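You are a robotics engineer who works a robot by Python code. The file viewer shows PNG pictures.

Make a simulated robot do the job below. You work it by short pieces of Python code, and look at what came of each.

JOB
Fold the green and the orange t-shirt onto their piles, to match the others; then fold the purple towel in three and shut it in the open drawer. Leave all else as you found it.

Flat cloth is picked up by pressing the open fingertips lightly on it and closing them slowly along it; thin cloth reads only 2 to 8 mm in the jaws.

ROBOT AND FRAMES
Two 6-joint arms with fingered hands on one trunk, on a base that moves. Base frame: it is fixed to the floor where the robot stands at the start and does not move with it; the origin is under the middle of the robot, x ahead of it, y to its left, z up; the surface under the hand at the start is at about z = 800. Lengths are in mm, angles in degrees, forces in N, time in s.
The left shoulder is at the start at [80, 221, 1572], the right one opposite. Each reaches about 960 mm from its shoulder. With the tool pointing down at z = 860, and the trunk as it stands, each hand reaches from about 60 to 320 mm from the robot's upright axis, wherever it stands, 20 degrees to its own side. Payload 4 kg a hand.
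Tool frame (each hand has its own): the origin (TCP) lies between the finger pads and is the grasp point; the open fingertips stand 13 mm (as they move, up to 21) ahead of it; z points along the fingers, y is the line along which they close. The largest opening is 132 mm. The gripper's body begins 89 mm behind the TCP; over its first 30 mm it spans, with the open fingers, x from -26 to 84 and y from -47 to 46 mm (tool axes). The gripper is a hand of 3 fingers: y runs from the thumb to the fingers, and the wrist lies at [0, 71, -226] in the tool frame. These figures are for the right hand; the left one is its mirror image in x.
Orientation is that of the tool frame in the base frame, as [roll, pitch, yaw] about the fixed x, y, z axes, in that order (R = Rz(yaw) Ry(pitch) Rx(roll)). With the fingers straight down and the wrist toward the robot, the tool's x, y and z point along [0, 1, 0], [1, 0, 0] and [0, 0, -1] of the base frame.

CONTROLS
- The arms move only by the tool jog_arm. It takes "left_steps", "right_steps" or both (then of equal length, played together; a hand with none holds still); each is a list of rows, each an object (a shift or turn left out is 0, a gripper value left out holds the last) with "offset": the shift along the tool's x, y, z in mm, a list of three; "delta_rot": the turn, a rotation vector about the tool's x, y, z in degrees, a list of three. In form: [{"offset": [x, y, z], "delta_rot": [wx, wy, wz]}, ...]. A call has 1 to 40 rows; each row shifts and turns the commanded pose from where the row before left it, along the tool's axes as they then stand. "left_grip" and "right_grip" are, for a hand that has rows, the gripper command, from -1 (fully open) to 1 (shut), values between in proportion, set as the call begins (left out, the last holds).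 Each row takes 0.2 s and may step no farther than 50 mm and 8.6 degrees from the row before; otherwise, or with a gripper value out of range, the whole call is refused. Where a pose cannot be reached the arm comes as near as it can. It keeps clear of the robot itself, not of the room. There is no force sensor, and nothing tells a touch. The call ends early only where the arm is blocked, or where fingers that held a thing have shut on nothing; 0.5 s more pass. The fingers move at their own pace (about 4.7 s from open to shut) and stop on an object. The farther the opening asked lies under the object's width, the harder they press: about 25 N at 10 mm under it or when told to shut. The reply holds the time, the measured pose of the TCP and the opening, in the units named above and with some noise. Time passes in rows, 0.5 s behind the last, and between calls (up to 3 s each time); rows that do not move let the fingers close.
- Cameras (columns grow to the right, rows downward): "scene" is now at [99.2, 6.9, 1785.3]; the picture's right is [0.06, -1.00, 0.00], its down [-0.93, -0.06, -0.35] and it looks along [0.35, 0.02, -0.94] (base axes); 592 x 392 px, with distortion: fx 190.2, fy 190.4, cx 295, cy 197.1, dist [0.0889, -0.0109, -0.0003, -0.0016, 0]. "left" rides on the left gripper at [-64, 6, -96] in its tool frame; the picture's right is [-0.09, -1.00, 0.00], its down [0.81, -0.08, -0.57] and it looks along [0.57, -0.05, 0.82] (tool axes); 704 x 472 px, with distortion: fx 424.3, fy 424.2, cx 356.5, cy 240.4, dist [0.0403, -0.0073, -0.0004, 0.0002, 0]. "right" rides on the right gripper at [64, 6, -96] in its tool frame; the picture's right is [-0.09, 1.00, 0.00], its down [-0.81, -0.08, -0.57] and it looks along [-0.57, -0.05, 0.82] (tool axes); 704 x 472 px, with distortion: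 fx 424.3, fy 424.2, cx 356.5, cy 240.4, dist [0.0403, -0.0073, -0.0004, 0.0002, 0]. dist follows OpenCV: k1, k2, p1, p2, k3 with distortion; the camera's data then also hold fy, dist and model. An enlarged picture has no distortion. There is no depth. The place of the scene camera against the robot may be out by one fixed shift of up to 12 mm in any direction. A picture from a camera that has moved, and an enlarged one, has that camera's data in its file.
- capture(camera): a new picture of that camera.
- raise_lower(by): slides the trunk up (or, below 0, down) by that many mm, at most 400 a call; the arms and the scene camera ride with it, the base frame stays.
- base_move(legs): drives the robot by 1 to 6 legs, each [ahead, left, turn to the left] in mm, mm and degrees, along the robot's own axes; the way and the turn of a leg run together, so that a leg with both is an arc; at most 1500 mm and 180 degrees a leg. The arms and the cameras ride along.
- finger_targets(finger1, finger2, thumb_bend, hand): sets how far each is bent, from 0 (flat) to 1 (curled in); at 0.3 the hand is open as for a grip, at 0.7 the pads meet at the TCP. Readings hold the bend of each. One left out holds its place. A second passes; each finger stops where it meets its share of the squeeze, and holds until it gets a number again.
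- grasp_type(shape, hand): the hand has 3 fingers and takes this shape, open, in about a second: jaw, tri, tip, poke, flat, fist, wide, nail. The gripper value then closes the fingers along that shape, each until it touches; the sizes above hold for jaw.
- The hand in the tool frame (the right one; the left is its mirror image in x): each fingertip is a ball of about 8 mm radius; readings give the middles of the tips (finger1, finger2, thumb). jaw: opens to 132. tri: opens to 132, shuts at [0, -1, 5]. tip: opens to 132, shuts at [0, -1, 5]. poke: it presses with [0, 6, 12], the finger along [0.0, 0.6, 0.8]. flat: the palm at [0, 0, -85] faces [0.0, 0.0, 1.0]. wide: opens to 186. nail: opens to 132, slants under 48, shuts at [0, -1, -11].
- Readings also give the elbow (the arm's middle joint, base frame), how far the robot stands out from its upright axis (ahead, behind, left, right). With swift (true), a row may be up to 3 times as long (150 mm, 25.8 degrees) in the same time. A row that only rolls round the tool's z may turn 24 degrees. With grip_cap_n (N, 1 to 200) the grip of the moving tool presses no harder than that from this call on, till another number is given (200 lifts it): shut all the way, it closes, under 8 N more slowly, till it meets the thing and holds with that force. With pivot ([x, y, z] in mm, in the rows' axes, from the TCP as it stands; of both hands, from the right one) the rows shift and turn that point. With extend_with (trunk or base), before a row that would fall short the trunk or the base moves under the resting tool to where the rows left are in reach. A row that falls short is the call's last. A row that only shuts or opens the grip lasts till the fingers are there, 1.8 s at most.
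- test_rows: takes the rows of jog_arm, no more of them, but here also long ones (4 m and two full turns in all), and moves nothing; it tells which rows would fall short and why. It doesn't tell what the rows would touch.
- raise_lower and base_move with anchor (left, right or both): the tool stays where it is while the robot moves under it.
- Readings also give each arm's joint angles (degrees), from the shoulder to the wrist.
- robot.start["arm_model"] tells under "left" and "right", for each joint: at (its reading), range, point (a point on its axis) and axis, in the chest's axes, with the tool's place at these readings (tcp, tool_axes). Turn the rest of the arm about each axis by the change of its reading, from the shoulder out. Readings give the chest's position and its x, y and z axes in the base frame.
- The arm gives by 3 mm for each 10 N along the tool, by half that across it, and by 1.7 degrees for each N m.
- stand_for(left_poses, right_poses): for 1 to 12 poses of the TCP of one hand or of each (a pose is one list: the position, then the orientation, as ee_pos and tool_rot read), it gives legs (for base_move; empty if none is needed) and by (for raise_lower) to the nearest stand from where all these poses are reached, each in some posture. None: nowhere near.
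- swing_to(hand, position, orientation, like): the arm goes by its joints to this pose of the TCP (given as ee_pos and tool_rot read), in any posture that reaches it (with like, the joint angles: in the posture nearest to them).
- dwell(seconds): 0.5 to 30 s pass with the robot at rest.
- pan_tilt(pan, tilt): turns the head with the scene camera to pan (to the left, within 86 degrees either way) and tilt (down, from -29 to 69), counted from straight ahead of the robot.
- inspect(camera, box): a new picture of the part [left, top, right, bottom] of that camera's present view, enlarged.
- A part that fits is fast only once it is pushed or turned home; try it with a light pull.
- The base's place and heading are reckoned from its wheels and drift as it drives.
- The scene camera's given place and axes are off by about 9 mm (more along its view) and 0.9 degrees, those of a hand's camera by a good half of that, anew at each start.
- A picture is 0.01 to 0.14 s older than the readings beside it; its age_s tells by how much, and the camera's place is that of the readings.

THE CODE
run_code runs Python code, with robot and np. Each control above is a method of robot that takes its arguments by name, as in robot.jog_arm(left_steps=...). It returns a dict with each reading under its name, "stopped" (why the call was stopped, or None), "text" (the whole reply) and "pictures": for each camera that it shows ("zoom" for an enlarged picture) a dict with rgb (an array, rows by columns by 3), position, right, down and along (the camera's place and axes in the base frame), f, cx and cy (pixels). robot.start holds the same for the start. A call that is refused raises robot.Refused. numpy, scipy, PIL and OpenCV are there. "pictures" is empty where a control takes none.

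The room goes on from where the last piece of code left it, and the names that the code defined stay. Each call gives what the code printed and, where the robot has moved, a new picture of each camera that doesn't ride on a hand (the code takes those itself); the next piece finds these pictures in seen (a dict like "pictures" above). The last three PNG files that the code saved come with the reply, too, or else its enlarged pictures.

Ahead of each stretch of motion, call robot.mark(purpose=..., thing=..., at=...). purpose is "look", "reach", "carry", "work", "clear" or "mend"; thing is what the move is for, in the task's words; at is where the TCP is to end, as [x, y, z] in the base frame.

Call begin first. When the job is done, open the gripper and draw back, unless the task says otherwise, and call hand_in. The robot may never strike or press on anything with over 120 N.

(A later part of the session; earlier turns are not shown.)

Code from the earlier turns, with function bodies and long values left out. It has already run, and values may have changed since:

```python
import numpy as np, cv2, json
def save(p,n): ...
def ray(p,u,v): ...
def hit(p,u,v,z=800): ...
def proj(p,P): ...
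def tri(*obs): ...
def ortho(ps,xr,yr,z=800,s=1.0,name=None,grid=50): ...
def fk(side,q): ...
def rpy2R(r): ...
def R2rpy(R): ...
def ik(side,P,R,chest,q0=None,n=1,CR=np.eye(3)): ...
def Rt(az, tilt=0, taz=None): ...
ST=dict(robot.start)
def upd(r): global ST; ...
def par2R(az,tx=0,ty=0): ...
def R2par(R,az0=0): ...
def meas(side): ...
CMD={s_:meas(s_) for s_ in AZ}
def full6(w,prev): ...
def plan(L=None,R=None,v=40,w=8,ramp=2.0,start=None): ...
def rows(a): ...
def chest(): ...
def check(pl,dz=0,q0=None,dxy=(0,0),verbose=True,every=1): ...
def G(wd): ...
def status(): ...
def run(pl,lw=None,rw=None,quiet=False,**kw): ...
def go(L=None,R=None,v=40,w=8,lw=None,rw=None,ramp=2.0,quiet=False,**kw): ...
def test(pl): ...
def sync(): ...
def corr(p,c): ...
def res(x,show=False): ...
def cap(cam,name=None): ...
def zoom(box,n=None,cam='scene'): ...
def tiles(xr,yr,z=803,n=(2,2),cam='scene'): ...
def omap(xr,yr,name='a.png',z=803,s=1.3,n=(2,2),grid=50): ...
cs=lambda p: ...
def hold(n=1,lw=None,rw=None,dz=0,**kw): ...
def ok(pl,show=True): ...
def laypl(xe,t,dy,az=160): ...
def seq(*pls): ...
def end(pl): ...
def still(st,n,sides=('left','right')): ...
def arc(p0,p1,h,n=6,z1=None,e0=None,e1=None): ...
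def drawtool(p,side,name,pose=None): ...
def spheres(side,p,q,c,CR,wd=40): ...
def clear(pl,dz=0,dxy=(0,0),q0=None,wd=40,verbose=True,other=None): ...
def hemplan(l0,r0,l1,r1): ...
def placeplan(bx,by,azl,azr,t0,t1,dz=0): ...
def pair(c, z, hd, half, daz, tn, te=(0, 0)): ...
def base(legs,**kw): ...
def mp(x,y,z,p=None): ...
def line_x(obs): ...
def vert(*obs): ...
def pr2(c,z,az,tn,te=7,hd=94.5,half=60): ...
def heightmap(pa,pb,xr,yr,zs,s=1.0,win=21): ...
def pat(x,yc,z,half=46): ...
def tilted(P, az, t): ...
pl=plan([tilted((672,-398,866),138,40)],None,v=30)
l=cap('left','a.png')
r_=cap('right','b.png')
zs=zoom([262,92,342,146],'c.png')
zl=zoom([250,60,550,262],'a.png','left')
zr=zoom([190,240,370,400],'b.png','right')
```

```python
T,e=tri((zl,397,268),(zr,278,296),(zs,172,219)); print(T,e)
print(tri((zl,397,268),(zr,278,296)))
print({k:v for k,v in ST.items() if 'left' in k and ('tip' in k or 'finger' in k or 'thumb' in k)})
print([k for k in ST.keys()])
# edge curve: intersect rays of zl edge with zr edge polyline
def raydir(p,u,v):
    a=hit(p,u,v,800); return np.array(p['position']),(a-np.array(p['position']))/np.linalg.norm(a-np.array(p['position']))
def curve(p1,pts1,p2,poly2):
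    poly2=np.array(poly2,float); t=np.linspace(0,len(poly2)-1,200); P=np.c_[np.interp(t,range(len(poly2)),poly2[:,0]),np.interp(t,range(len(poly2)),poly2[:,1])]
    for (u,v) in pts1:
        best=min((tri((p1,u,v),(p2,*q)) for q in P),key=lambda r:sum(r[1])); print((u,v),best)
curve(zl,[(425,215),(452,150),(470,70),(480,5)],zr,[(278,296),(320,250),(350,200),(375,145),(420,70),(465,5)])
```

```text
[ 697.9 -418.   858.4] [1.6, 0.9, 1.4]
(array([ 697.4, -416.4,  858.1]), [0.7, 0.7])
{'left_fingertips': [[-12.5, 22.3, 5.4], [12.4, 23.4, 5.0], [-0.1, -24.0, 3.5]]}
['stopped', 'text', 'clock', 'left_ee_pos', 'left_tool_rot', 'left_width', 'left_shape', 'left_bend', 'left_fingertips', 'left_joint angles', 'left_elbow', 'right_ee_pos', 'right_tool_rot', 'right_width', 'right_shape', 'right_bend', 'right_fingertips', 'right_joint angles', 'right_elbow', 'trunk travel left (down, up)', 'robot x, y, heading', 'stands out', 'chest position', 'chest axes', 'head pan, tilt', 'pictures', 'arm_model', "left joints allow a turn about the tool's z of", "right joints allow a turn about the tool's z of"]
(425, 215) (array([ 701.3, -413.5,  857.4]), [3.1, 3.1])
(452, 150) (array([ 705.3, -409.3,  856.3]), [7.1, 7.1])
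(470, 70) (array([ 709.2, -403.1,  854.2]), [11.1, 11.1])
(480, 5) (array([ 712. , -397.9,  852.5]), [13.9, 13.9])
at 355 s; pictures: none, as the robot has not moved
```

```python
curve(zl,[(425,215),(452,150),(470,70),(480,5)],zr,[(278,296),(235,250),(200,215),(165,180)])
print()
curve(zr,[(320,250),(350,200),(375,145),(420,70)],zs,[(172,219),(200,224),(240,222),(290,224),(330,242)])
print('loop')
curve(zl,[(345,362),(280,315),(200,250),(130,205),(33,76)],zr,[(150,210),(190,265),(250,303),(310,308),(375,293),(385,265),(415,210),(450,190)])
R_=par2R(*CMD['left'][3:])
for c in ([672.6,-397.9,865],[714,-437,857],[712,-433,862]):
    print([ (np.array(c)+R_@np.array(t)).round(1) for t in ST['left_fingertips']])
```

```text
(425, 215) (array([ 704.8, -414.9,  857.1]), [0.0, 0.0])
(452, 150) (array([ 713.9, -412.6,  855.3]), [0.0, 0.0])
(470, 70) (array([ 723.5, -408.5,  852.3]), [0.0, 0.0])
(480, 5) (array([ 730.7, -404.7,  849.6]), [0.0, 0.0])

(320, 250) (array([ 697.7, -440.5,  857.1]), [0.0, 0.0])
(350, 200) (array([ 700.1, -462.6,  857.7]), [0.0, 0.0])
(375, 145) (array([ 704.8, -477.8,  852.9]), [0.0, 0.0])
(420, 70) (array([ 709.1, -500.2,  846.5]), [0.1, 0.1])
loop
(345, 362) (array([ 683.7, -429.1,  852.3]), [0.0, 0.0])
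(280, 315) (array([ 682.9, -421.1,  843.1]), [0.0, 0.0])
(200, 250) (array([ 682.7, -410. ,  832.4]), [0.0, 0.0])
(130, 205) (array([ 681.4, -402.6,  822.6]), [0.0, 0.0])
(33, 76) (array([ 685.6, -382.8,  813.2]), [0.0, 0.0])
[array([ 670.8, -379.5,  846.5]), array([ 653.4, -397.3,  846.1]), array([ 688. , -411.6,  877.7])]
[array([ 712.2, -418.6,  838.5]), array([ 694.8, -436.4,  838.1]), array([ 729.4, -450.7,  869.7])]
[array([ 710.2, -414.6,  843.5]), array([ 692.8, -432.4,  843.1]), array([ 727.4, -446.7,  874.7])]
at 355 s; pictures: none, as the robot has not moved
```

```python
zu=zoom([300,30,420,130],'a.png','right')
zu2=zoom([308,108,336,130],'b.png')
```

```text
at 355 s; pictures: a.png, b.png
```

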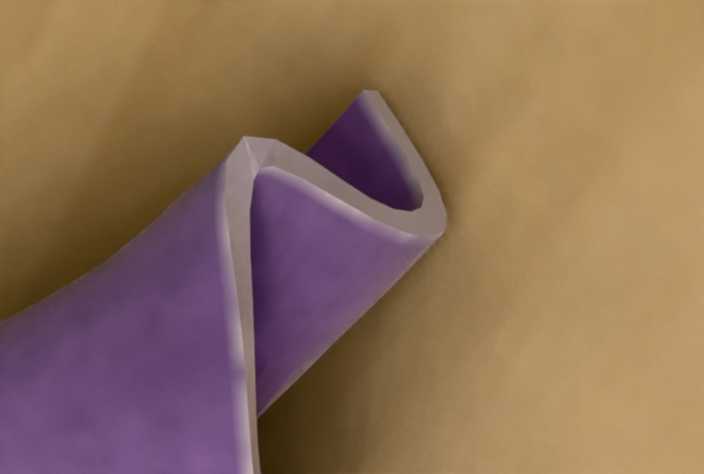

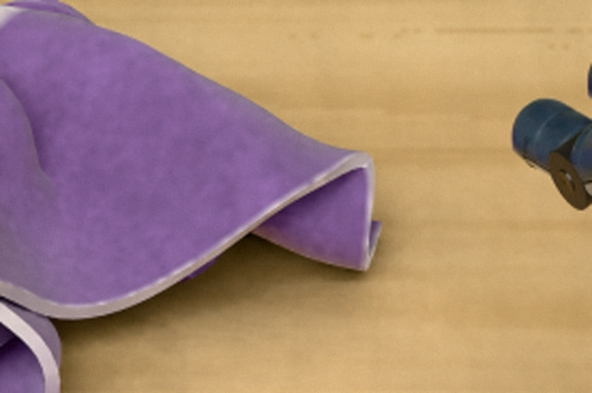

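```python
robot.mark(purpose="reach",thing="purple towel",at=[712,-429,861])
pl=plan([tilted((695,-414,863),138,40),tilted((712,-429,861),138,40)],None,v=16)
print(len(pl['left']),ok(pl))
run(pl)
l=cap('left'); r_=cap('right')
zl=zoom([200,40,560,290],'a.png','left'); zr=zoom([170,210,390,400],'b.png','right'); zs=zoom([262,92,342,146],'c.png')
```

```text
7 True
left pose [712.7, -429.3, 859.9, 137.9, 29.5, -26.6] d [0.7, -0.3, -1.1, -0.1, -0.3, 0.1] w 29.5 bend [0.61, 0.61, 0.61] q [-1.0, 34.0, 46.0, 86.0, -42.0, 85.0]
right pose [680.6, -638.8, 984.3, -139.9, 27.9, 6.4] d [0.8, -0.1, -0.7, 0.1, -0.1, 0.1] w 43.5 bend [0.57, 0.56, 0.57] q [-3.0, 25.0, 88.0, 32.0, -53.0, 134.0]
t 356.5 chest [-77.1, -525.4, 1381.7] base [-81.6, -525.3, 1.2]
at 357 s; pictures: scene, a.png, b.png, c.png
```

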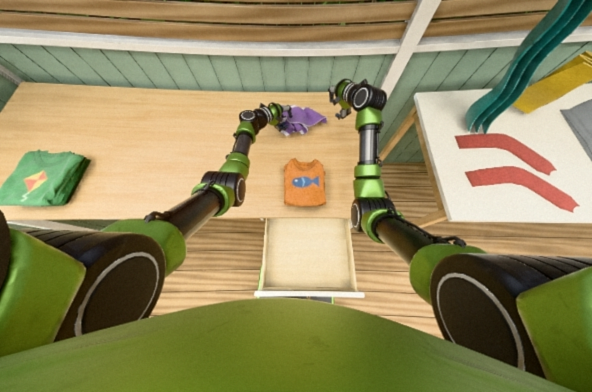

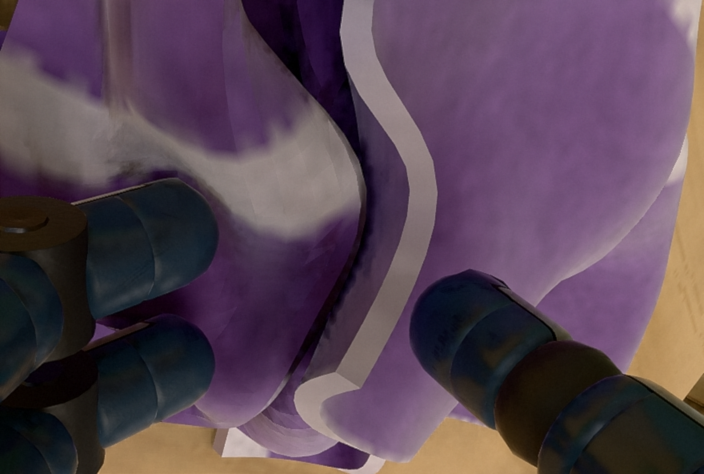

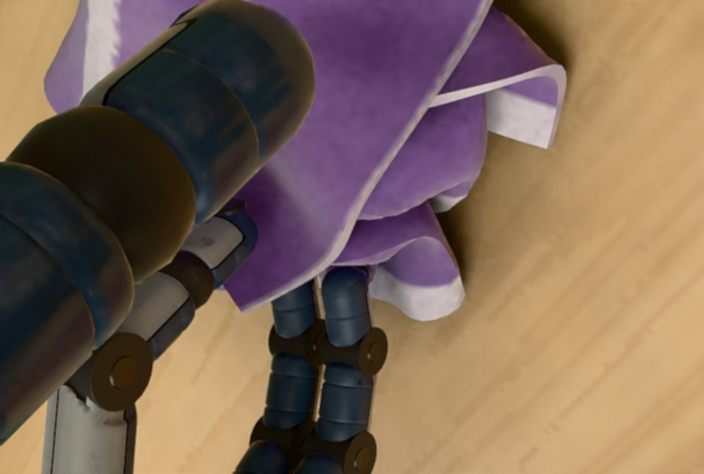

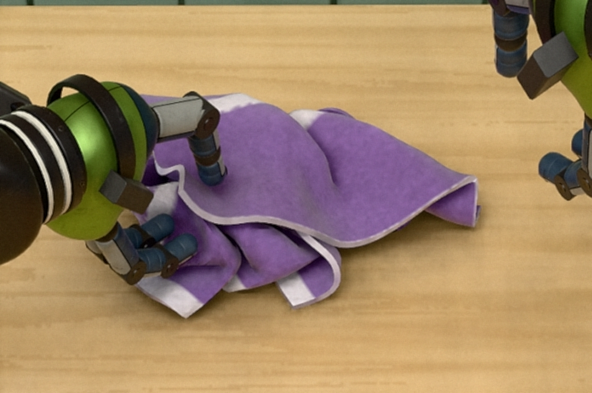

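```python
def totool(P,side='left'):
    p=meas(side); return (par2R(*p[3:]).T@(np.array(P)-p[:3])).round(1)
T,e=tri((zl,350,380),(zr,243,310),(zs,180,170)); print(T,e,totool(T))
T,e=tri((zl,350,380),(zr,243,310)); print(T,e,totool(T))
def curve(p1,pts1,p2,poly2,side='left'):
    poly2=np.array(poly2,float); t=np.linspace(0,len(poly2)-1,200); P=np.c_[np.interp(t,range(len(poly2)),poly2[:,0]),np.interp(t,range(len(poly2)),poly2[:,1])]
    for (u,v) in pts1:
        best=min((tri((p1,u,v),(p2,*q)) for q in P),key=lambda r:sum(r[1])); print((u,v),best,totool(best[0],side))
curve(zl,[(390,300),(420,220),(420,160),(365,70),(357,10)],zs,[(180,170),(160,170),(152,150),(145,125)])
curve(zr,[(285,290),(320,268),(345,235),(365,190)],zs,[(180,170),(182,195),(200,213),(225,221),(260,221),(290,226)])
zl2=zoom([280,120,480,290],'a.png','left')
```

```text
[ 712.6 -423.9  876.4] [4.0, 4.2, 7.7] [ -3.9  -7.7 -15.1]
[ 710.  -424.1  872.7] [0.0, 0.0] [ -2.   -4.  -13.4]
(390, 300) (array([ 719.5, -411. ,  879.1]), [0.2, 0.2]) [-18.1  -6.7 -19.4]
(420, 220) (array([ 728.2, -407.4,  877.7]), [0.0, 0.0]) [-26.6  -8.9 -15.7]
(420, 160) (array([ 734.1, -406.1,  873.2]), [0.0, 0.0]) [-31.6  -8.7 -10. ]
(365, 70) (array([ 742.6, -407.3,  855.4]), [0.0, 0.0]) [-36.4  -2.8   8.2]
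(357, 10) (array([ 749.4, -406. ,  848.3]), [0.0, 0.0]) [-41.9  -1.5  16.3]
(285, 290) (array([ 705.4, -433.3,  863.4]), [0.1, 0.1]) [ 7.9 -0.1 -4.4]
(320, 268) (array([ 701.9, -446.7,  858.7]), [0.0, 0.0]) [20.2 -2.   3.3]
(345, 235) (array([ 703.1, -461.1,  855.2]), [0.0, 0.0]) [30.  -7.9 12.7]
(365, 190) (array([ 707.7, -476.5,  851.2]), [0.0, 0.0]) [ 38.4 -15.9  24.5]
at 357 s; pictures: a.png
```

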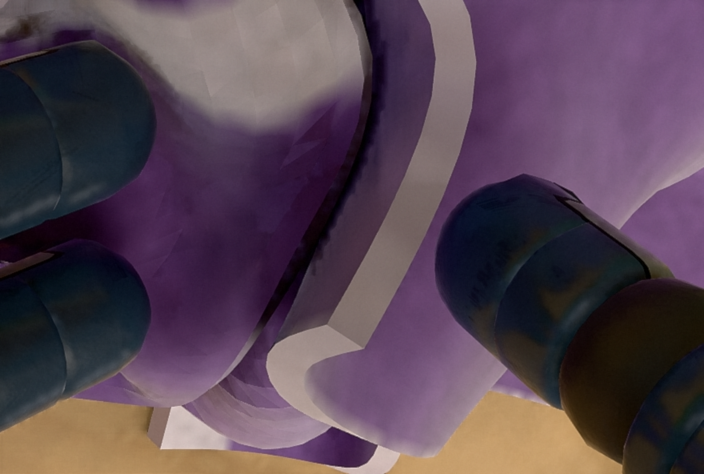

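```python
p=CMD['left'].copy(); R_=par2R(*p[3:]); p[:3]+=R_@np.array([-7,-6,-5.]); print(p)
robot.mark(purpose="reach",thing="purple towel",at=p[:3].round().tolist())
go([p.tolist()],None,v=8,ramp=0)
l=cap('left'); r_=cap('right')
zl=zoom([200,40,560,290],'a.png','left'); zr=zoom([170,210,390,400],'b.png','right'); zs=zoom([272,102,312,129],'c.png')
```

```text
[ 717.7111846  -424.7229446   868.68694787  138.           29.72579302  -26.76522425]
left pose [718.2, -424.9, 868.9, 137.9, 29.5, -26.6] d [0.5, -0.2, 0.2, -0.1, -0.3, 0.1] w 29.5 bend [0.61, 0.61, 0.61] q [-0.0, 34.0, 46.0, 85.0, -42.0, 87.0]
right pose [680.7, -638.8, 984.4, -139.9, 27.9, 6.4] d [0.9, -0.1, -0.6, 0.1, -0.1, 0.1] w 43.5 bend [0.57, 0.56, 0.57] q [-3.0, 25.0, 88.0, 32.0, -53.0, 134.0]
t 357.4 chest [-77.0, -525.3, 1381.7] base [-81.6, -525.3, 1.2]
at 357 s; pictures: scene, a.png, b.png, c.png
```

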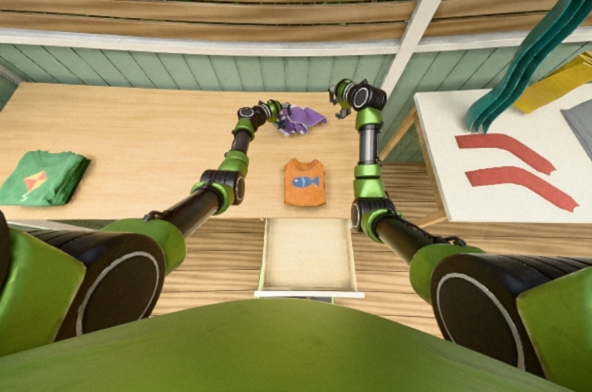

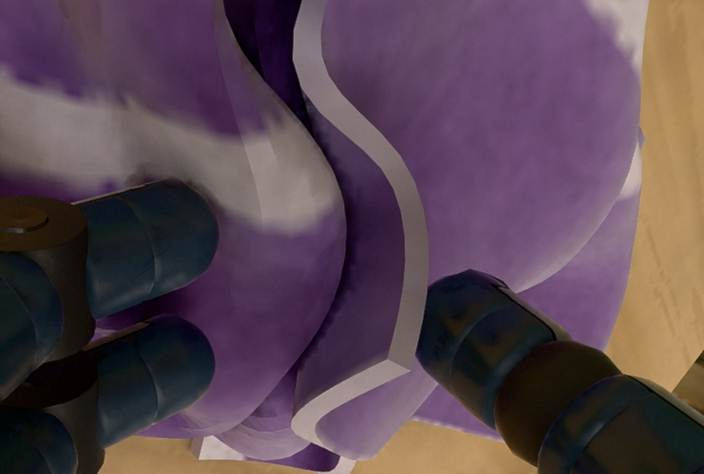

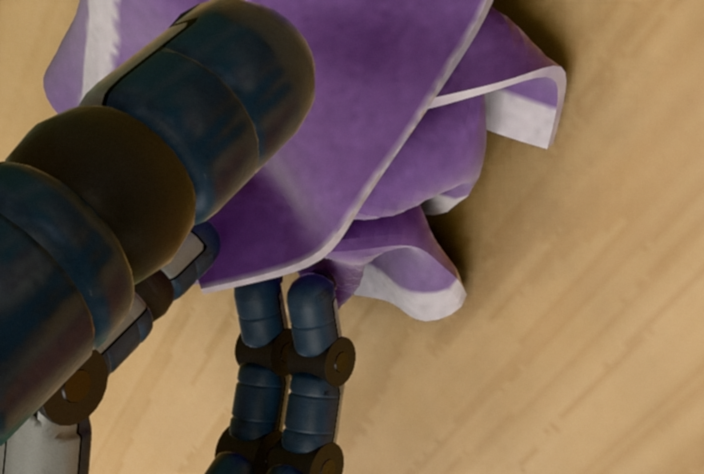

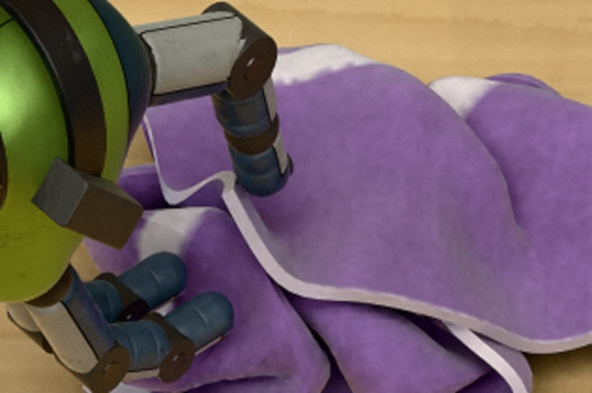

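```python
T,e=tri((zl,400,365),(zr,203,288),(zs,230,178)); print(T,e,totool(T))
curve(zl,[(412,300),(412,220),(370,140),(310,70)],zs,[(230,178),(200,188),(172,197),(158,160),(145,115)])
curve(zr,[(240,282),(285,270),(320,255),(345,225)],zs,[(230,178),(232,205),(260,250),(290,285),(340,292),(420,305)])
```

```text
[ 723.  -429.1  882. ] [1.7, 1.1, 2.6] [ -0.1 -13.3  -6. ]
(412, 300) (array([ 730.4, -426.4,  876.9]), [0.0, 0.0]) [ -7.1 -12.8   0.3]
(412, 220) (array([ 741.2, -427.3,  867. ]), [0.0, 0.0]) [-13.6 -13.2  13.4]
(370, 140) (array([ 746.2, -418.6,  858. ]), [0.0, 0.0]) [-23.4  -5.8  19. ]
(310, 70) (array([ 746.8, -406.7,  851.6]), [0.0, 0.0]) [-32.7   4.1  19.1]
(240, 282) (array([ 715.9, -434.3,  874. ]), [0.0, 0.0]) [ 8.5 -6.8 -1. ]
(285, 270) (array([ 709. , -442.8,  865.8]), [0.0, 0.0]) [19.4 -2.   5.7]
(320, 255) (array([ 704.5, -452. ,  859.7]), [0.0, 0.0]) [29.3 -0.3 12.2]
(345, 225) (array([ 704.9, -466.4,  857.4]), [0.1, 0.1]) [39.7 -6.5 20.3]
at 357 s; pictures: none, as the robot has not moved
```

```python
p=CMD['left'].copy(); R_=par2R(*p[3:]); P=p[:3]+R_@np.array([3,-5,5.]); print(P)
robot.mark(purpose="reach",thing="purple towel",at=P.round().tolist())
go([tilted(P,138,30)],None,v=6,w=5,ramp=0,quiet=True)
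hold(6,lw=0)
l=cap('left'); r_=cap('right')
zl=zoom([200,40,560,290],'a.png','left'); zr=zoom([170,210,390,400],'b.png','right'); zs=zoom([272,102,312,129],'c.png')
```

```text
[ 720.93862403 -431.66584231  868.07066371]
left pose [721.8, -432.0, 868.3, 137.9, 22.2, -20.2] d [0.9, -0.3, 0.2, -0.1, -0.1, -0.1] w 0.0 bend [0.71, 0.71, 0.71] q [-2.0, 38.0, 45.0, 68.0, -42.0, 102.0]
right pose [680.7, -638.8, 984.3, -139.9, 27.9, 6.4] d [0.9, -0.1, -0.7, 0.1, -0.1, 0.1] w 43.5 bend [0.57, 0.56, 0.57] q [-3.0, 25.0, 88.0, 32.0, -53.0, 134.0]
t 361.4 chest [-76.9, -525.4, 1381.7] base [-81.6, -525.3, 1.2]
at 362 s; pictures: scene, a.png, b.png, c.png
```

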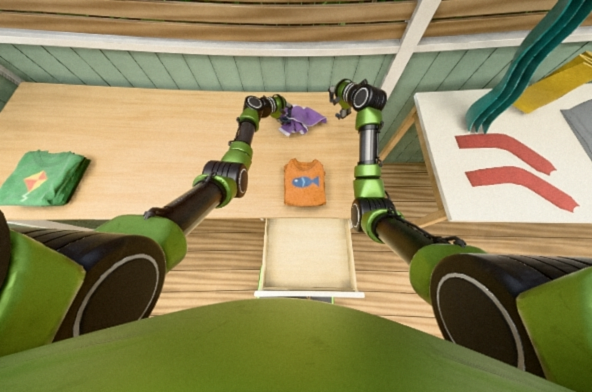

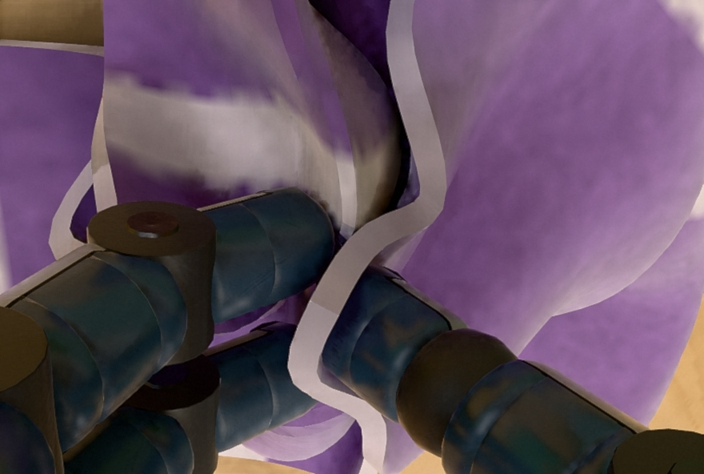

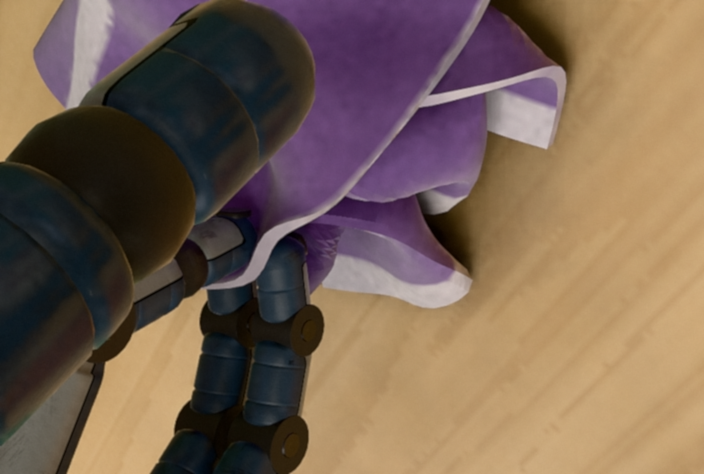

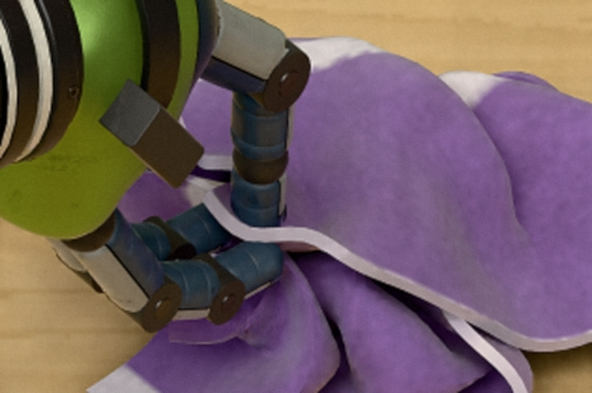

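```python
print(ST['trunk travel left (down, up)'])
robot.mark(purpose="carry",thing="purple towel",at=[700,-400,960])
pl=plan([tilted((716,-426,900),138,30),tilted((700,-405,960),138,30)],None,v=25)
print(ok(pl)); run(pl)
l=cap('left','a.png'); r_=cap('right','b.png'); zs=zoom([252,85,342,146],'c.png')
```

```text
[-634.0, 206.0]
True
left pose [700.8, -405.2, 960.4, 137.9, 22.2, -20.2] d [0.8, -0.2, 0.4, -0.1, -0.1, -0.1] w 0.0 bend [0.71, 0.71, 0.71] q [0.0, 32.0, 70.0, 54.0, -54.0, 123.0]
right pose [680.8, -638.7, 984.3, -139.9, 27.9, 6.4] d [1.0, 0.0, -0.7, 0.1, -0.1, 0.1] w 43.5 bend [0.57, 0.56, 0.57] q [-3.0, 25.0, 88.0, 32.0, -53.0, 134.0]
t 364.0 chest [-77.0, -525.3, 1381.7] base [-81.6, -525.3, 1.2]
at 365 s; pictures: scene, a.png, b.png, c.png
```

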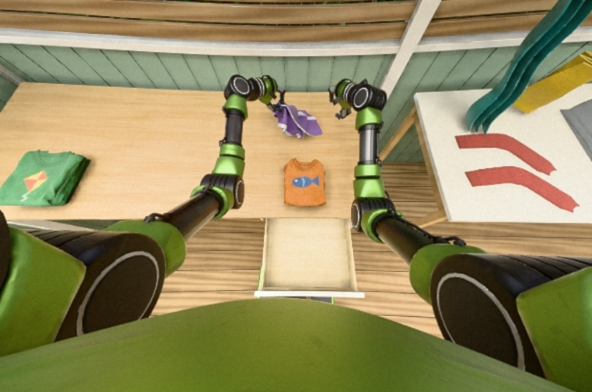

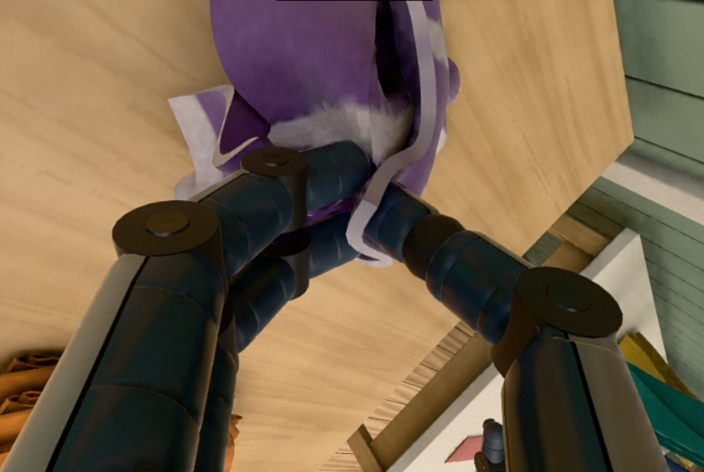

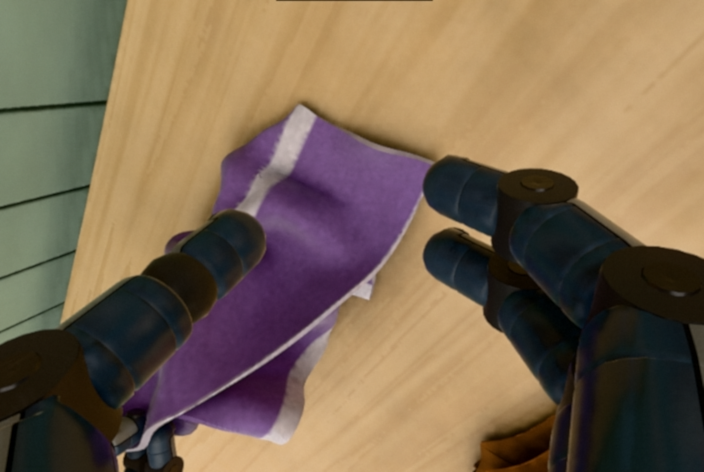

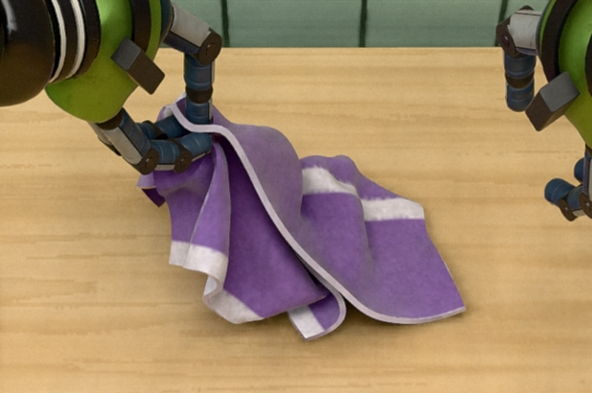

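```python
zl=zoom([280,110,460,270],'a.png','left'); zs=zoom([268,96,298,116],'b.png')
omap((560,900),(-720,-330),'c.png',z=803,s=2.0)
print(ST['left_bend'],ST['left_fingertips'])
```

```text
[0.71, 0.71, 0.71] [[-11.8, 6.0, 6.1], [12.2, 4.3, 4.9], [-0.6, -7.4, 4.1]]
at 368 s; pictures: a.png, b.png, c.png
```

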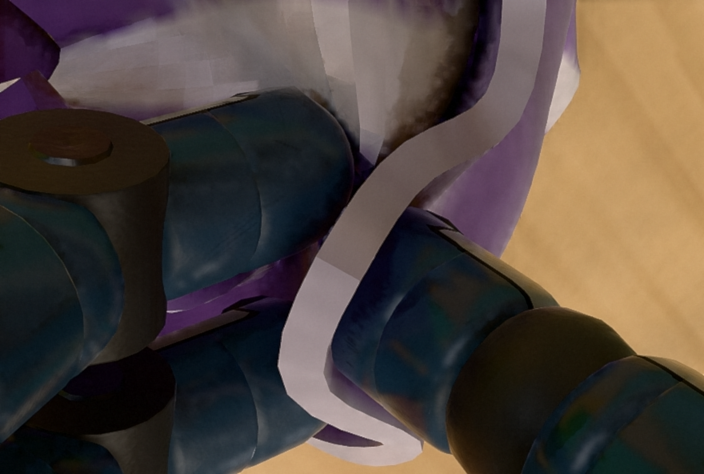

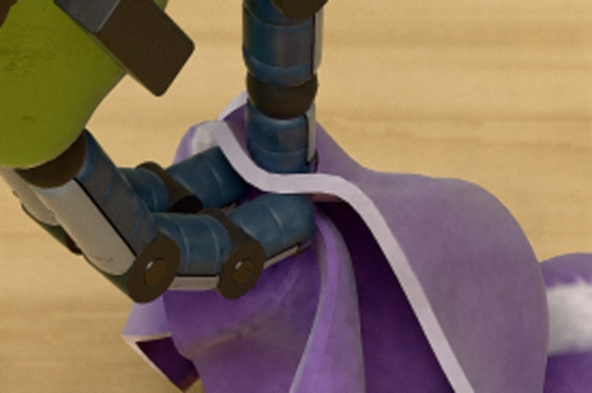

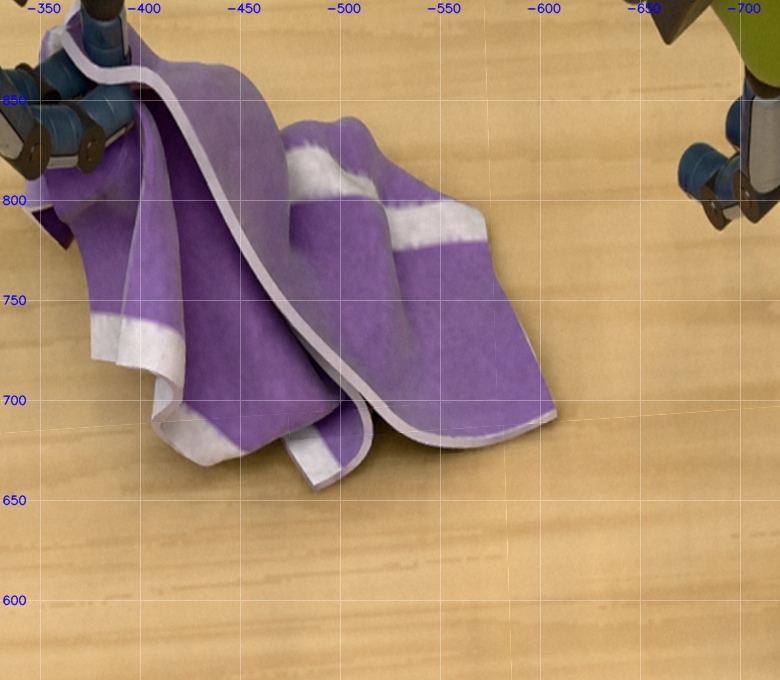

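```python
zr=zoom([340,110,480,260],'a.png','right'); zs=zoom([304,120,328,140],'b.png')
```

```text
at 372 s; pictures: a.png, b.png
```

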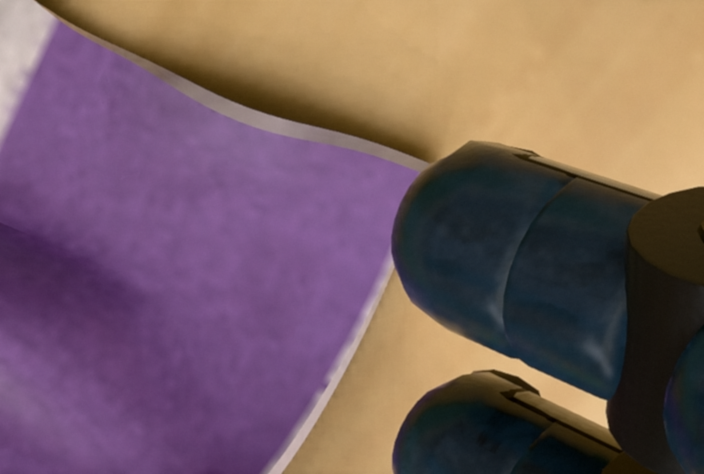

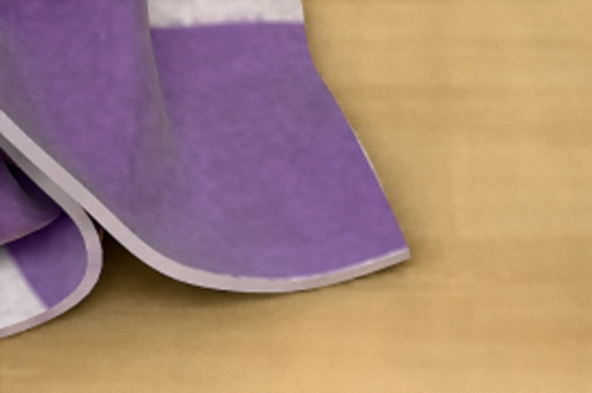

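```python
curve(zs,[(400,232),(375,180),(350,125),(318,70),(304,22)],zr,[(470,185),(420,170),(370,152),(300,137),(240,120),(150,75),(58,22)],'right')
print()
curve(zs,[(380,258),(340,268),(300,276),(260,279)],zr,[(430,180),(392,262),(350,335),(310,405),(270,470)],'right')
print(hit(zs,408,248,805),hit(zs,409,259,800))
```

```text
(400, 232) (array([ 696.1, -604.7,  809.3]), [0.0, 0.0]) [-55.9  43.4 164.3]
(375, 180) (array([ 712.3, -596.5,  812.3]), [0.1, 0.1]) [-52.   26.4 170.2]
(350, 125) (array([ 730.6, -588.2,  814.5]), [0.0, 0.0]) [-47.2   8.2 177.7]
(318, 70) (array([ 756. , -578.4,  808.8]), [0.1, 0.1]) [-41.1 -12.1 195.6]
(304, 22) (array([ 774.8, -573.5,  808.5]), [0.0, 0.0]) [-33.9 -27.4 205.2]

(380, 258) (array([ 685.9, -599. ,  809.5]), [0.1, 0.1]) [-66.3  46.5 160. ]
(340, 268) (array([ 682.5, -587.3,  808.3]), [0.0, 0.0]) [-77.6  42.  160.7]
(300, 276) (array([ 680.2, -575.7,  806.5]), [0.0, 0.0]) [-88.4  37.1 162.5]
(260, 279) (array([ 677.5, -563.8,  807.5]), [0.0, 0.0]) [-99.   31.  161.6]
[ 693.97395787 -607.6836368   805.        ] [ 694.09766991 -608.61501715  800.        ]
at 372 s; pictures: none, as the robot has not moved
```

```python
def fp(P,az,side_lean,t=0):  # lean across the closing direction (toward az+90), t: fingers lower by t deg
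    a=np.radians(az+90); b=np.radians(az+180)
    return [*P,az,side_lean*np.cos(a)+t*np.cos(b),side_lean*np.sin(a)+t*np.sin(b)]
U=np.array([690.5,-607.5])
for az,sl in ((-118,12),(-118,16),(-118,20),(-125,18)):
    d=np.array([np.cos(np.radians(az+180)),np.sin(np.radians(az+180))]); c=U+d*20
    pl=plan(None,[fp((c[0]-8,c[1]-10,880),az,sl,3),fp((*c,814),az,sl,3)],v=30)
    print(az,sl,c,ok(pl)); clear(pl,verbose=2)
```

```text
-118 12 [ 699.88943126 -589.84104814] True
clearance 111 at row 7 of 9 parts [12, 5] ikerr 0.0 at 7
   left [  0.  33.  69.  54. -53. 123.] [  0.  33.  69.  54. -53. 123.]
   right [ -9.  25.  23.  30. -63. 101.] [ -3.  50.  87.  40. -43. 134.]
-118 16 [ 699.88943126 -589.84104814] True
clearance 110 at row 7 of 9 parts [12, 5] ikerr 0.0 at 8
   left [  0.  33.  69.  54. -53. 123.] [  0.  33.  69.  54. -53. 123.]
   right [ -9.  25.  33.  29. -61. 104.] [ -3.  44.  87.  36. -43. 134.]
-118 20 [ 699.88943126 -589.84104814] True
clearance 109 at row 7 of 9 parts [12, 5] ikerr 0.0 at 0
   left [  0.  33.  69.  54. -53. 123.] [  0.  33.  69.  54. -53. 123.]
   right [-10.  25.  39.  26. -59. 105.] [ -3.  41.  87.  33. -42. 134.]
-125 18 [ 701.97152873 -591.11695911] True
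clearance 106 at row 7 of 9 parts [12, 5] ikerr 0.0 at 2
   left [  0.  33.  69.  54. -53. 123.] [  0.  33.  69.  54. -53. 123.]
   right [-11.  25.  36.  22. -57. 115.] [ -3.  43.  87.  32. -38. 134.]
at 375 s; pictures: scene
```

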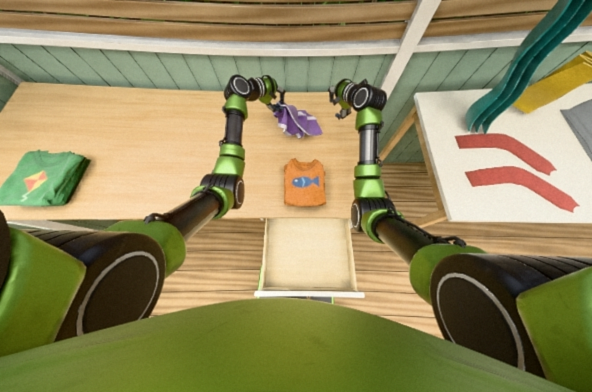

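```python
az=-122; d=np.array([np.cos(np.radians(az+180)),np.sin(np.radians(az+180))]); c=U+d*20
robot.mark(purpose="reach",thing="purple towel",at=[*c.round(),815])
pl=plan(None,[fp((c[0]-6,c[1]-12,900),az-4,17,-1),fp((*c,840),az,14,-1)],v=30); print(ok(pl))
run(pl,rw=32)
r_=cap('right','a.png'); zs=zoom([296,112,336,142],'b.png')
print(ST['right_fingertips'])
```

```text
True
left pose [700.5, -404.9, 960.1, 137.9, 22.2, -20.2] d [0.5, 0.1, 0.1, -0.1, -0.1, -0.1] w 0.0 bend [0.71, 0.71, 0.71] q [0.0, 32.0, 70.0, 53.0, -54.0, 124.0]
right pose [701.1, -590.4, 839.7, -122.1, 11.3, -8.4] d [0.0, 0.1, -0.3, -0.1, -0.1, -0.1] w 32.0 bend [0.61, 0.6, 0.6] q [-10.0, 45.0, 38.0, 25.0, -49.0, 118.0]
t 378.2 chest [-76.5, -525.0, 1381.7] base [-81.6, -525.3, 1.2]
[[12.5, 23.9, 5.0], [-11.2, 23.8, 7.0], [0.3, -25.4, 5.0]]
at 378 s; pictures: scene, a.png, b.png
```

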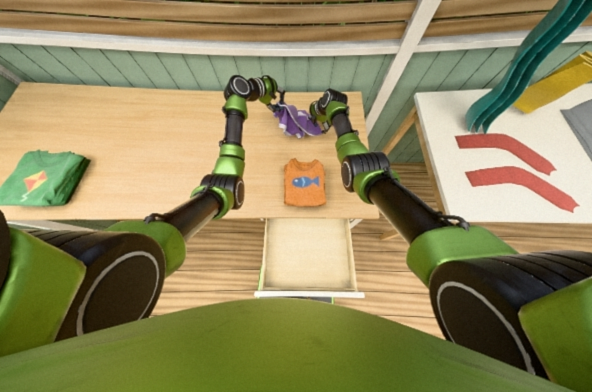

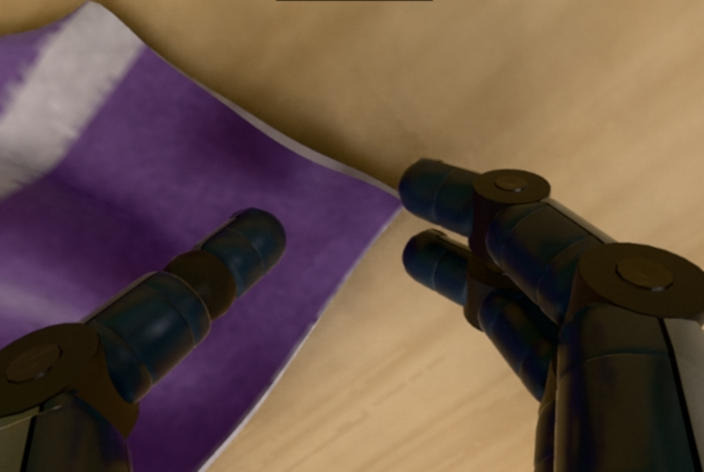

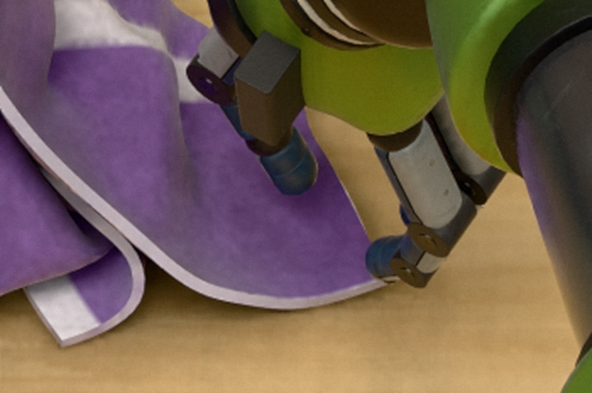

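```python
print(hit(r_,402,204,807), hit(r_,402,204,805))
print(tri((r_,402,204),(zs,392,277)))
p=CMD['right']; R_=par2R(*p[3:])
for t in ST['right_fingertips']: print((np.array([*c,814.5])+R_@np.array(t)).round(1))
```

```text
[ 689.8184269  -606.04830305  807.        ] [ 689.23004199 -605.8681136   805.        ]
(array([ 690.2, -608.1,  809.5]), [1.9, 1.9])
[ 699.7 -617.9  813.1]
[ 680.6 -606.   805.4]
[ 715.8 -569.9  809.3]
at 378 s; pictures: none, as the robot has not moved
```

```python
go(None,[fp((c[0]-0.5,c[1]+1,814.8),az,14,-1)],v=12,ramp=1.5,quiet=True)
r0=cap('right','c.png')
hold(7,rw=0)
r_=cap('right','a.png'); zs=zoom([296,112,336,142],'b.png')
print(ST['right_fingertips'])
```

```text
left pose [699.9, -405.1, 960.6, 137.8, 22.2, -20.2] d [-0.1, -0.1, 0.6, -0.2, -0.1, -0.1] w 0.0 bend [0.71, 0.71, 0.71] q [0.0, 32.0, 70.0, 54.0, -54.0, 123.0]
right pose [703.3, -589.5, 818.4, -121.7, 11.2, -8.3] d [2.7, 0.0, 3.6, 0.3, -0.1, -0.0] w 0.0 bend [0.74, 0.69, 0.71] q [-10.0, 49.0, 26.0, 29.0, -42.0, 112.0]
t 384.3 chest [-77.9, -525.2, 1381.7] base [-81.6, -525.3, 1.2]
[[11.8, -2.4, 3.6], [-11.5, 8.8, 5.9], [0.7, -5.4, 2.4]]
at 385 s; pictures: scene, c.png, a.png, b.png
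```

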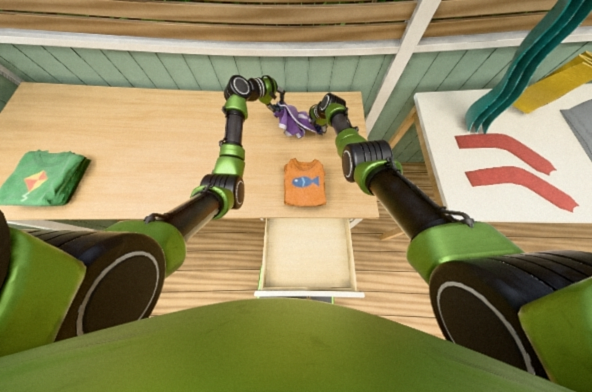

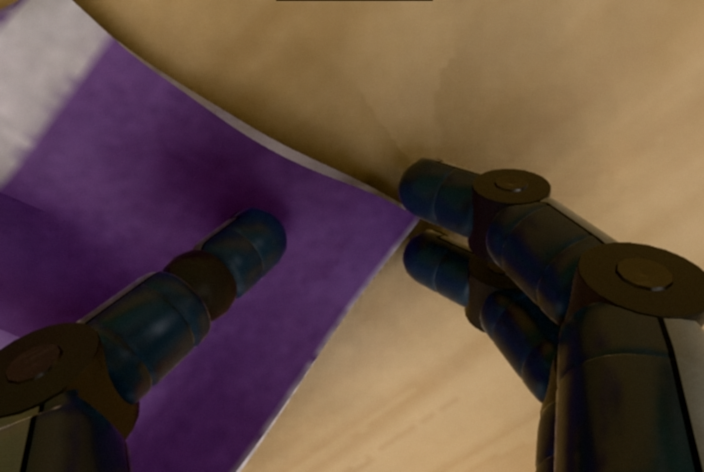

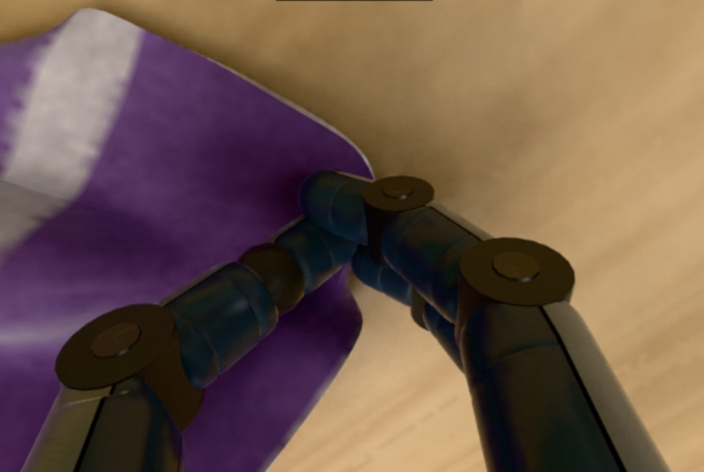

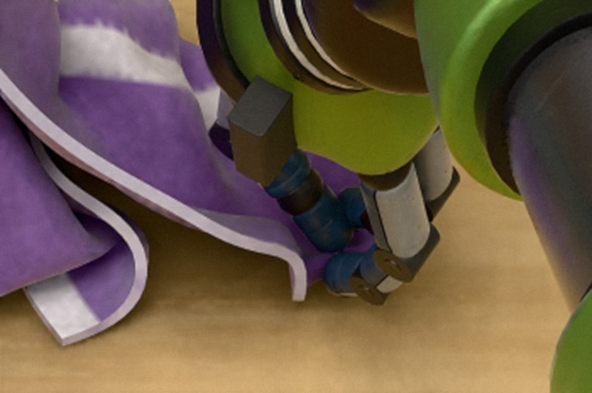

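```python
robot.mark(purpose="carry",thing="purple towel",at=[690,-595,880])
pl=plan(None,[fp((699,-590,840),az,15,0),fp((690,-595,880),az-6,17,0)],v=22); print(ok(pl))
run(pl)
r_=cap('right','a.png'); zs=zoom([268,96,338,142],'b.png')
print(ST['right_fingertips'])
```

```text
True
left pose [700.6, -404.7, 960.5, 137.9, 22.2, -20.2] d [0.6, 0.3, 0.5, -0.1, -0.1, -0.1] w 0.0 bend [0.71, 0.71, 0.71] q [0.0, 32.0, 70.0, 53.0, -54.0, 124.0]
right pose [690.3, -595.2, 880.5, -128.0, 13.3, -10.5] d [0.3, -0.2, 0.5, -0.0, -0.1, -0.1] w 0.0 bend [0.73, 0.69, 0.7] q [-12.0, 38.0, 57.0, 16.0, -55.0, 130.0]
t 386.5 chest [-76.6, -525.0, 1381.7] base [-81.6, -525.3, 1.2]
[[12.4, -1.1, 5.6], [-12.7, 8.0, 6.2], [0.7, -5.4, 2.4]]
at 387 s; pictures: scene, a.png, b.png
```

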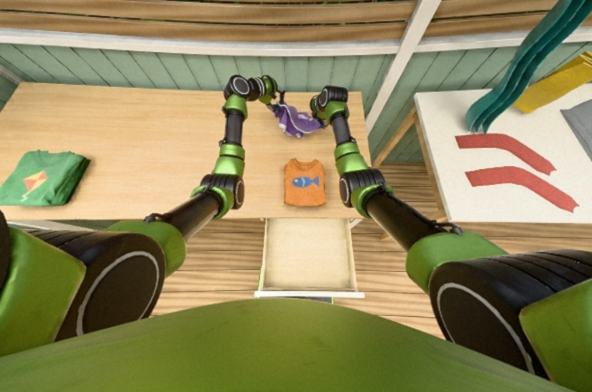

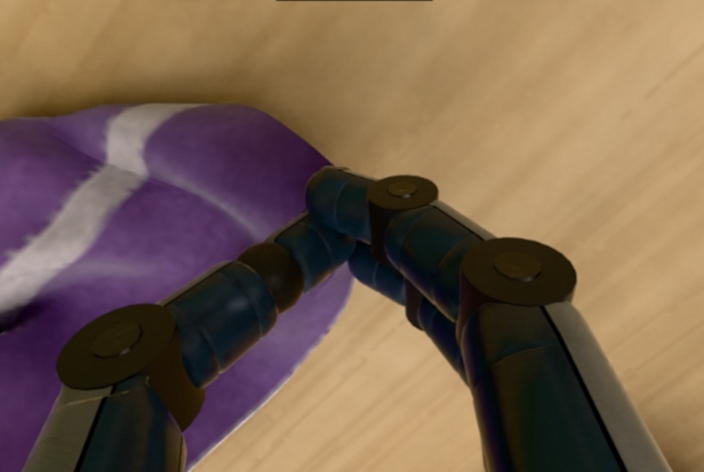

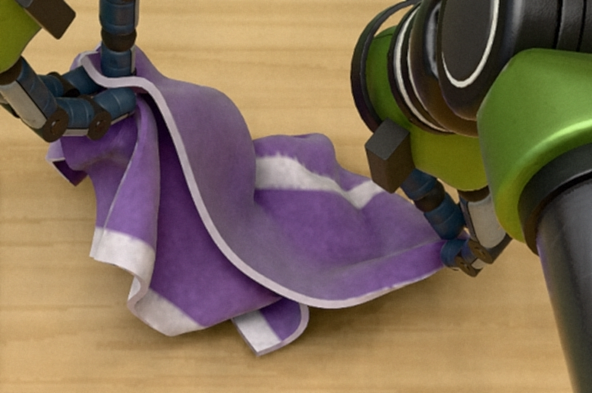

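```python
robot.mark(purpose="mend",thing="purple towel",at=CMD['left'][:3].round().tolist())
r=upd(robot.finger_targets(finger1=0.62,hand='left')); print(r['text'][:600]); print(ST['left_bend'],ST['left_fingertips'])
l=cap('left','a.png'); zs=zoom([262,92,322,138],'b.png')
```

```text
clock: 387.6
left_ee_pos: [700.5, -404.7, 960.5]
left_tool_rot: [-150.0, -0.1, -132.1]
left_width: 13.0
left_shape: fingers
left_bend: [0.61, 0.71, 0.71]
left_fingertips: [[-12.2, 22.1, 6.1], [12.5, 4.8, 5.1], [-0.8, -2.4, 1.6]]
left_joint angles: [0.3, 32.3, 0.0, 70.4, 53.5, -53.9, 123.5]
left_elbow: [226.0, -297.0, 1085.0]
right_ee_pos: [690.2, -595.2, 880.4]
right_tool_rot: [179.8, -17.0, -37.8]
right_width: 0.0
right_shape: jaw
right_bend: [0.73, 0.7, 0.7]
right_fingertips: [[12.4, -1.1, 5.6], [-12.7, 8.0, 6.2], [0.7, -5.4, 2.4]]
right_joint angles: [-11.6, 37.7, 0.0, 57.1, 16.4, -54.8, 12
[0.61, 0.71, 0.71] [[-12.2, 22.1, 6.1], [12.5, 4.8, 5.1], [-0.8, -2.4, 1.6]]
at 388 s; pictures: scene, a.png, b.png
```

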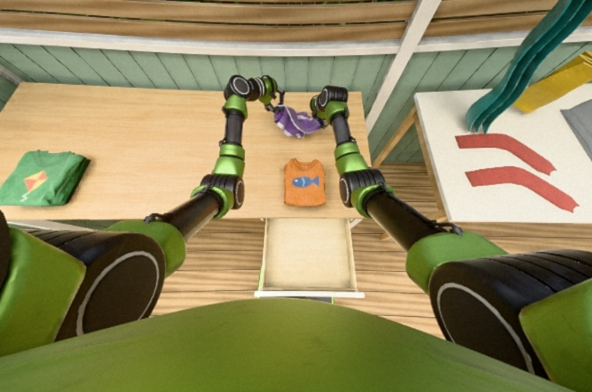

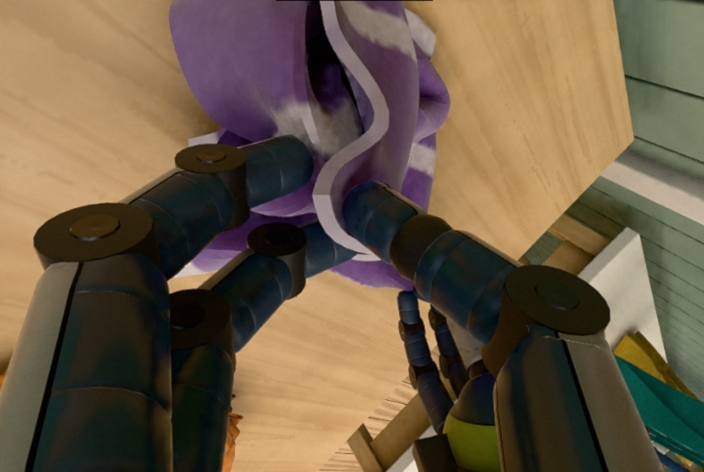

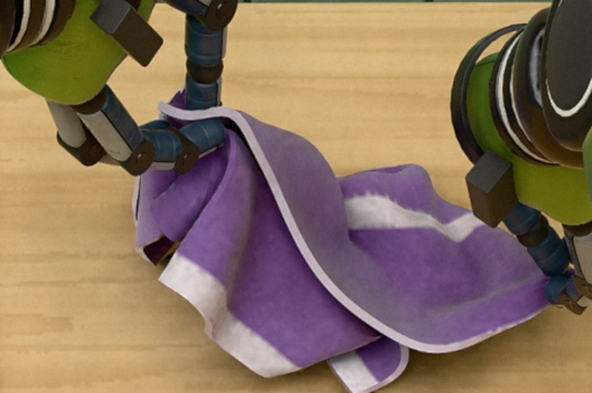

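```python
zl=zoom([250,100,430,280],'a.png','left'); zs=zoom([270,96,294,114],'b.png')
```

```text
at 388 s; pictures: a.png, b.png
```

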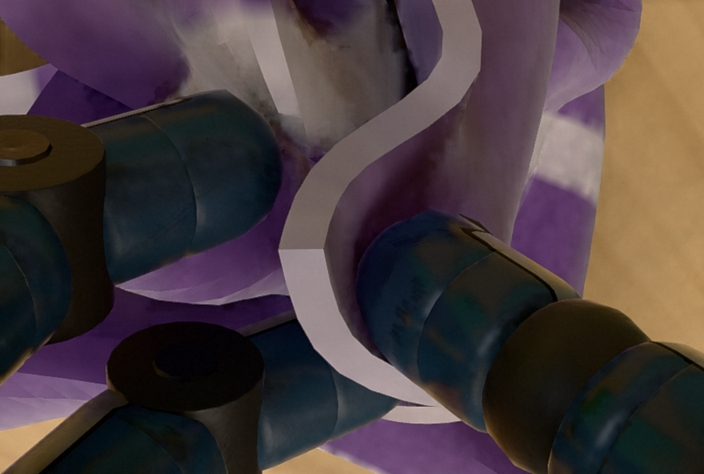

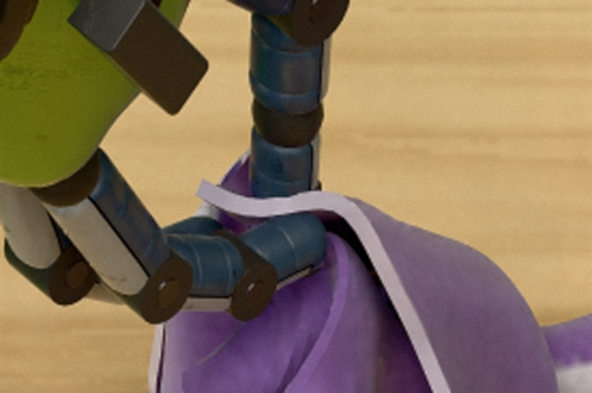

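```python
r=upd(robot.finger_targets(finger1=0.75,hand='left')); print(ST['left_bend'],ST['left_fingertips'])
zl=zoom([250,100,430,280],'a.png','left'); zs=zoom([270,96,294,114],'b.png')
```

```text
[0.68, 0.71, 0.71] [[-12.3, 12.5, 4.5], [12.5, 4.8, 5.1], [0.0, -4.5, 2.3]]
at 389 s; pictures: scene, a.png, b.png
```

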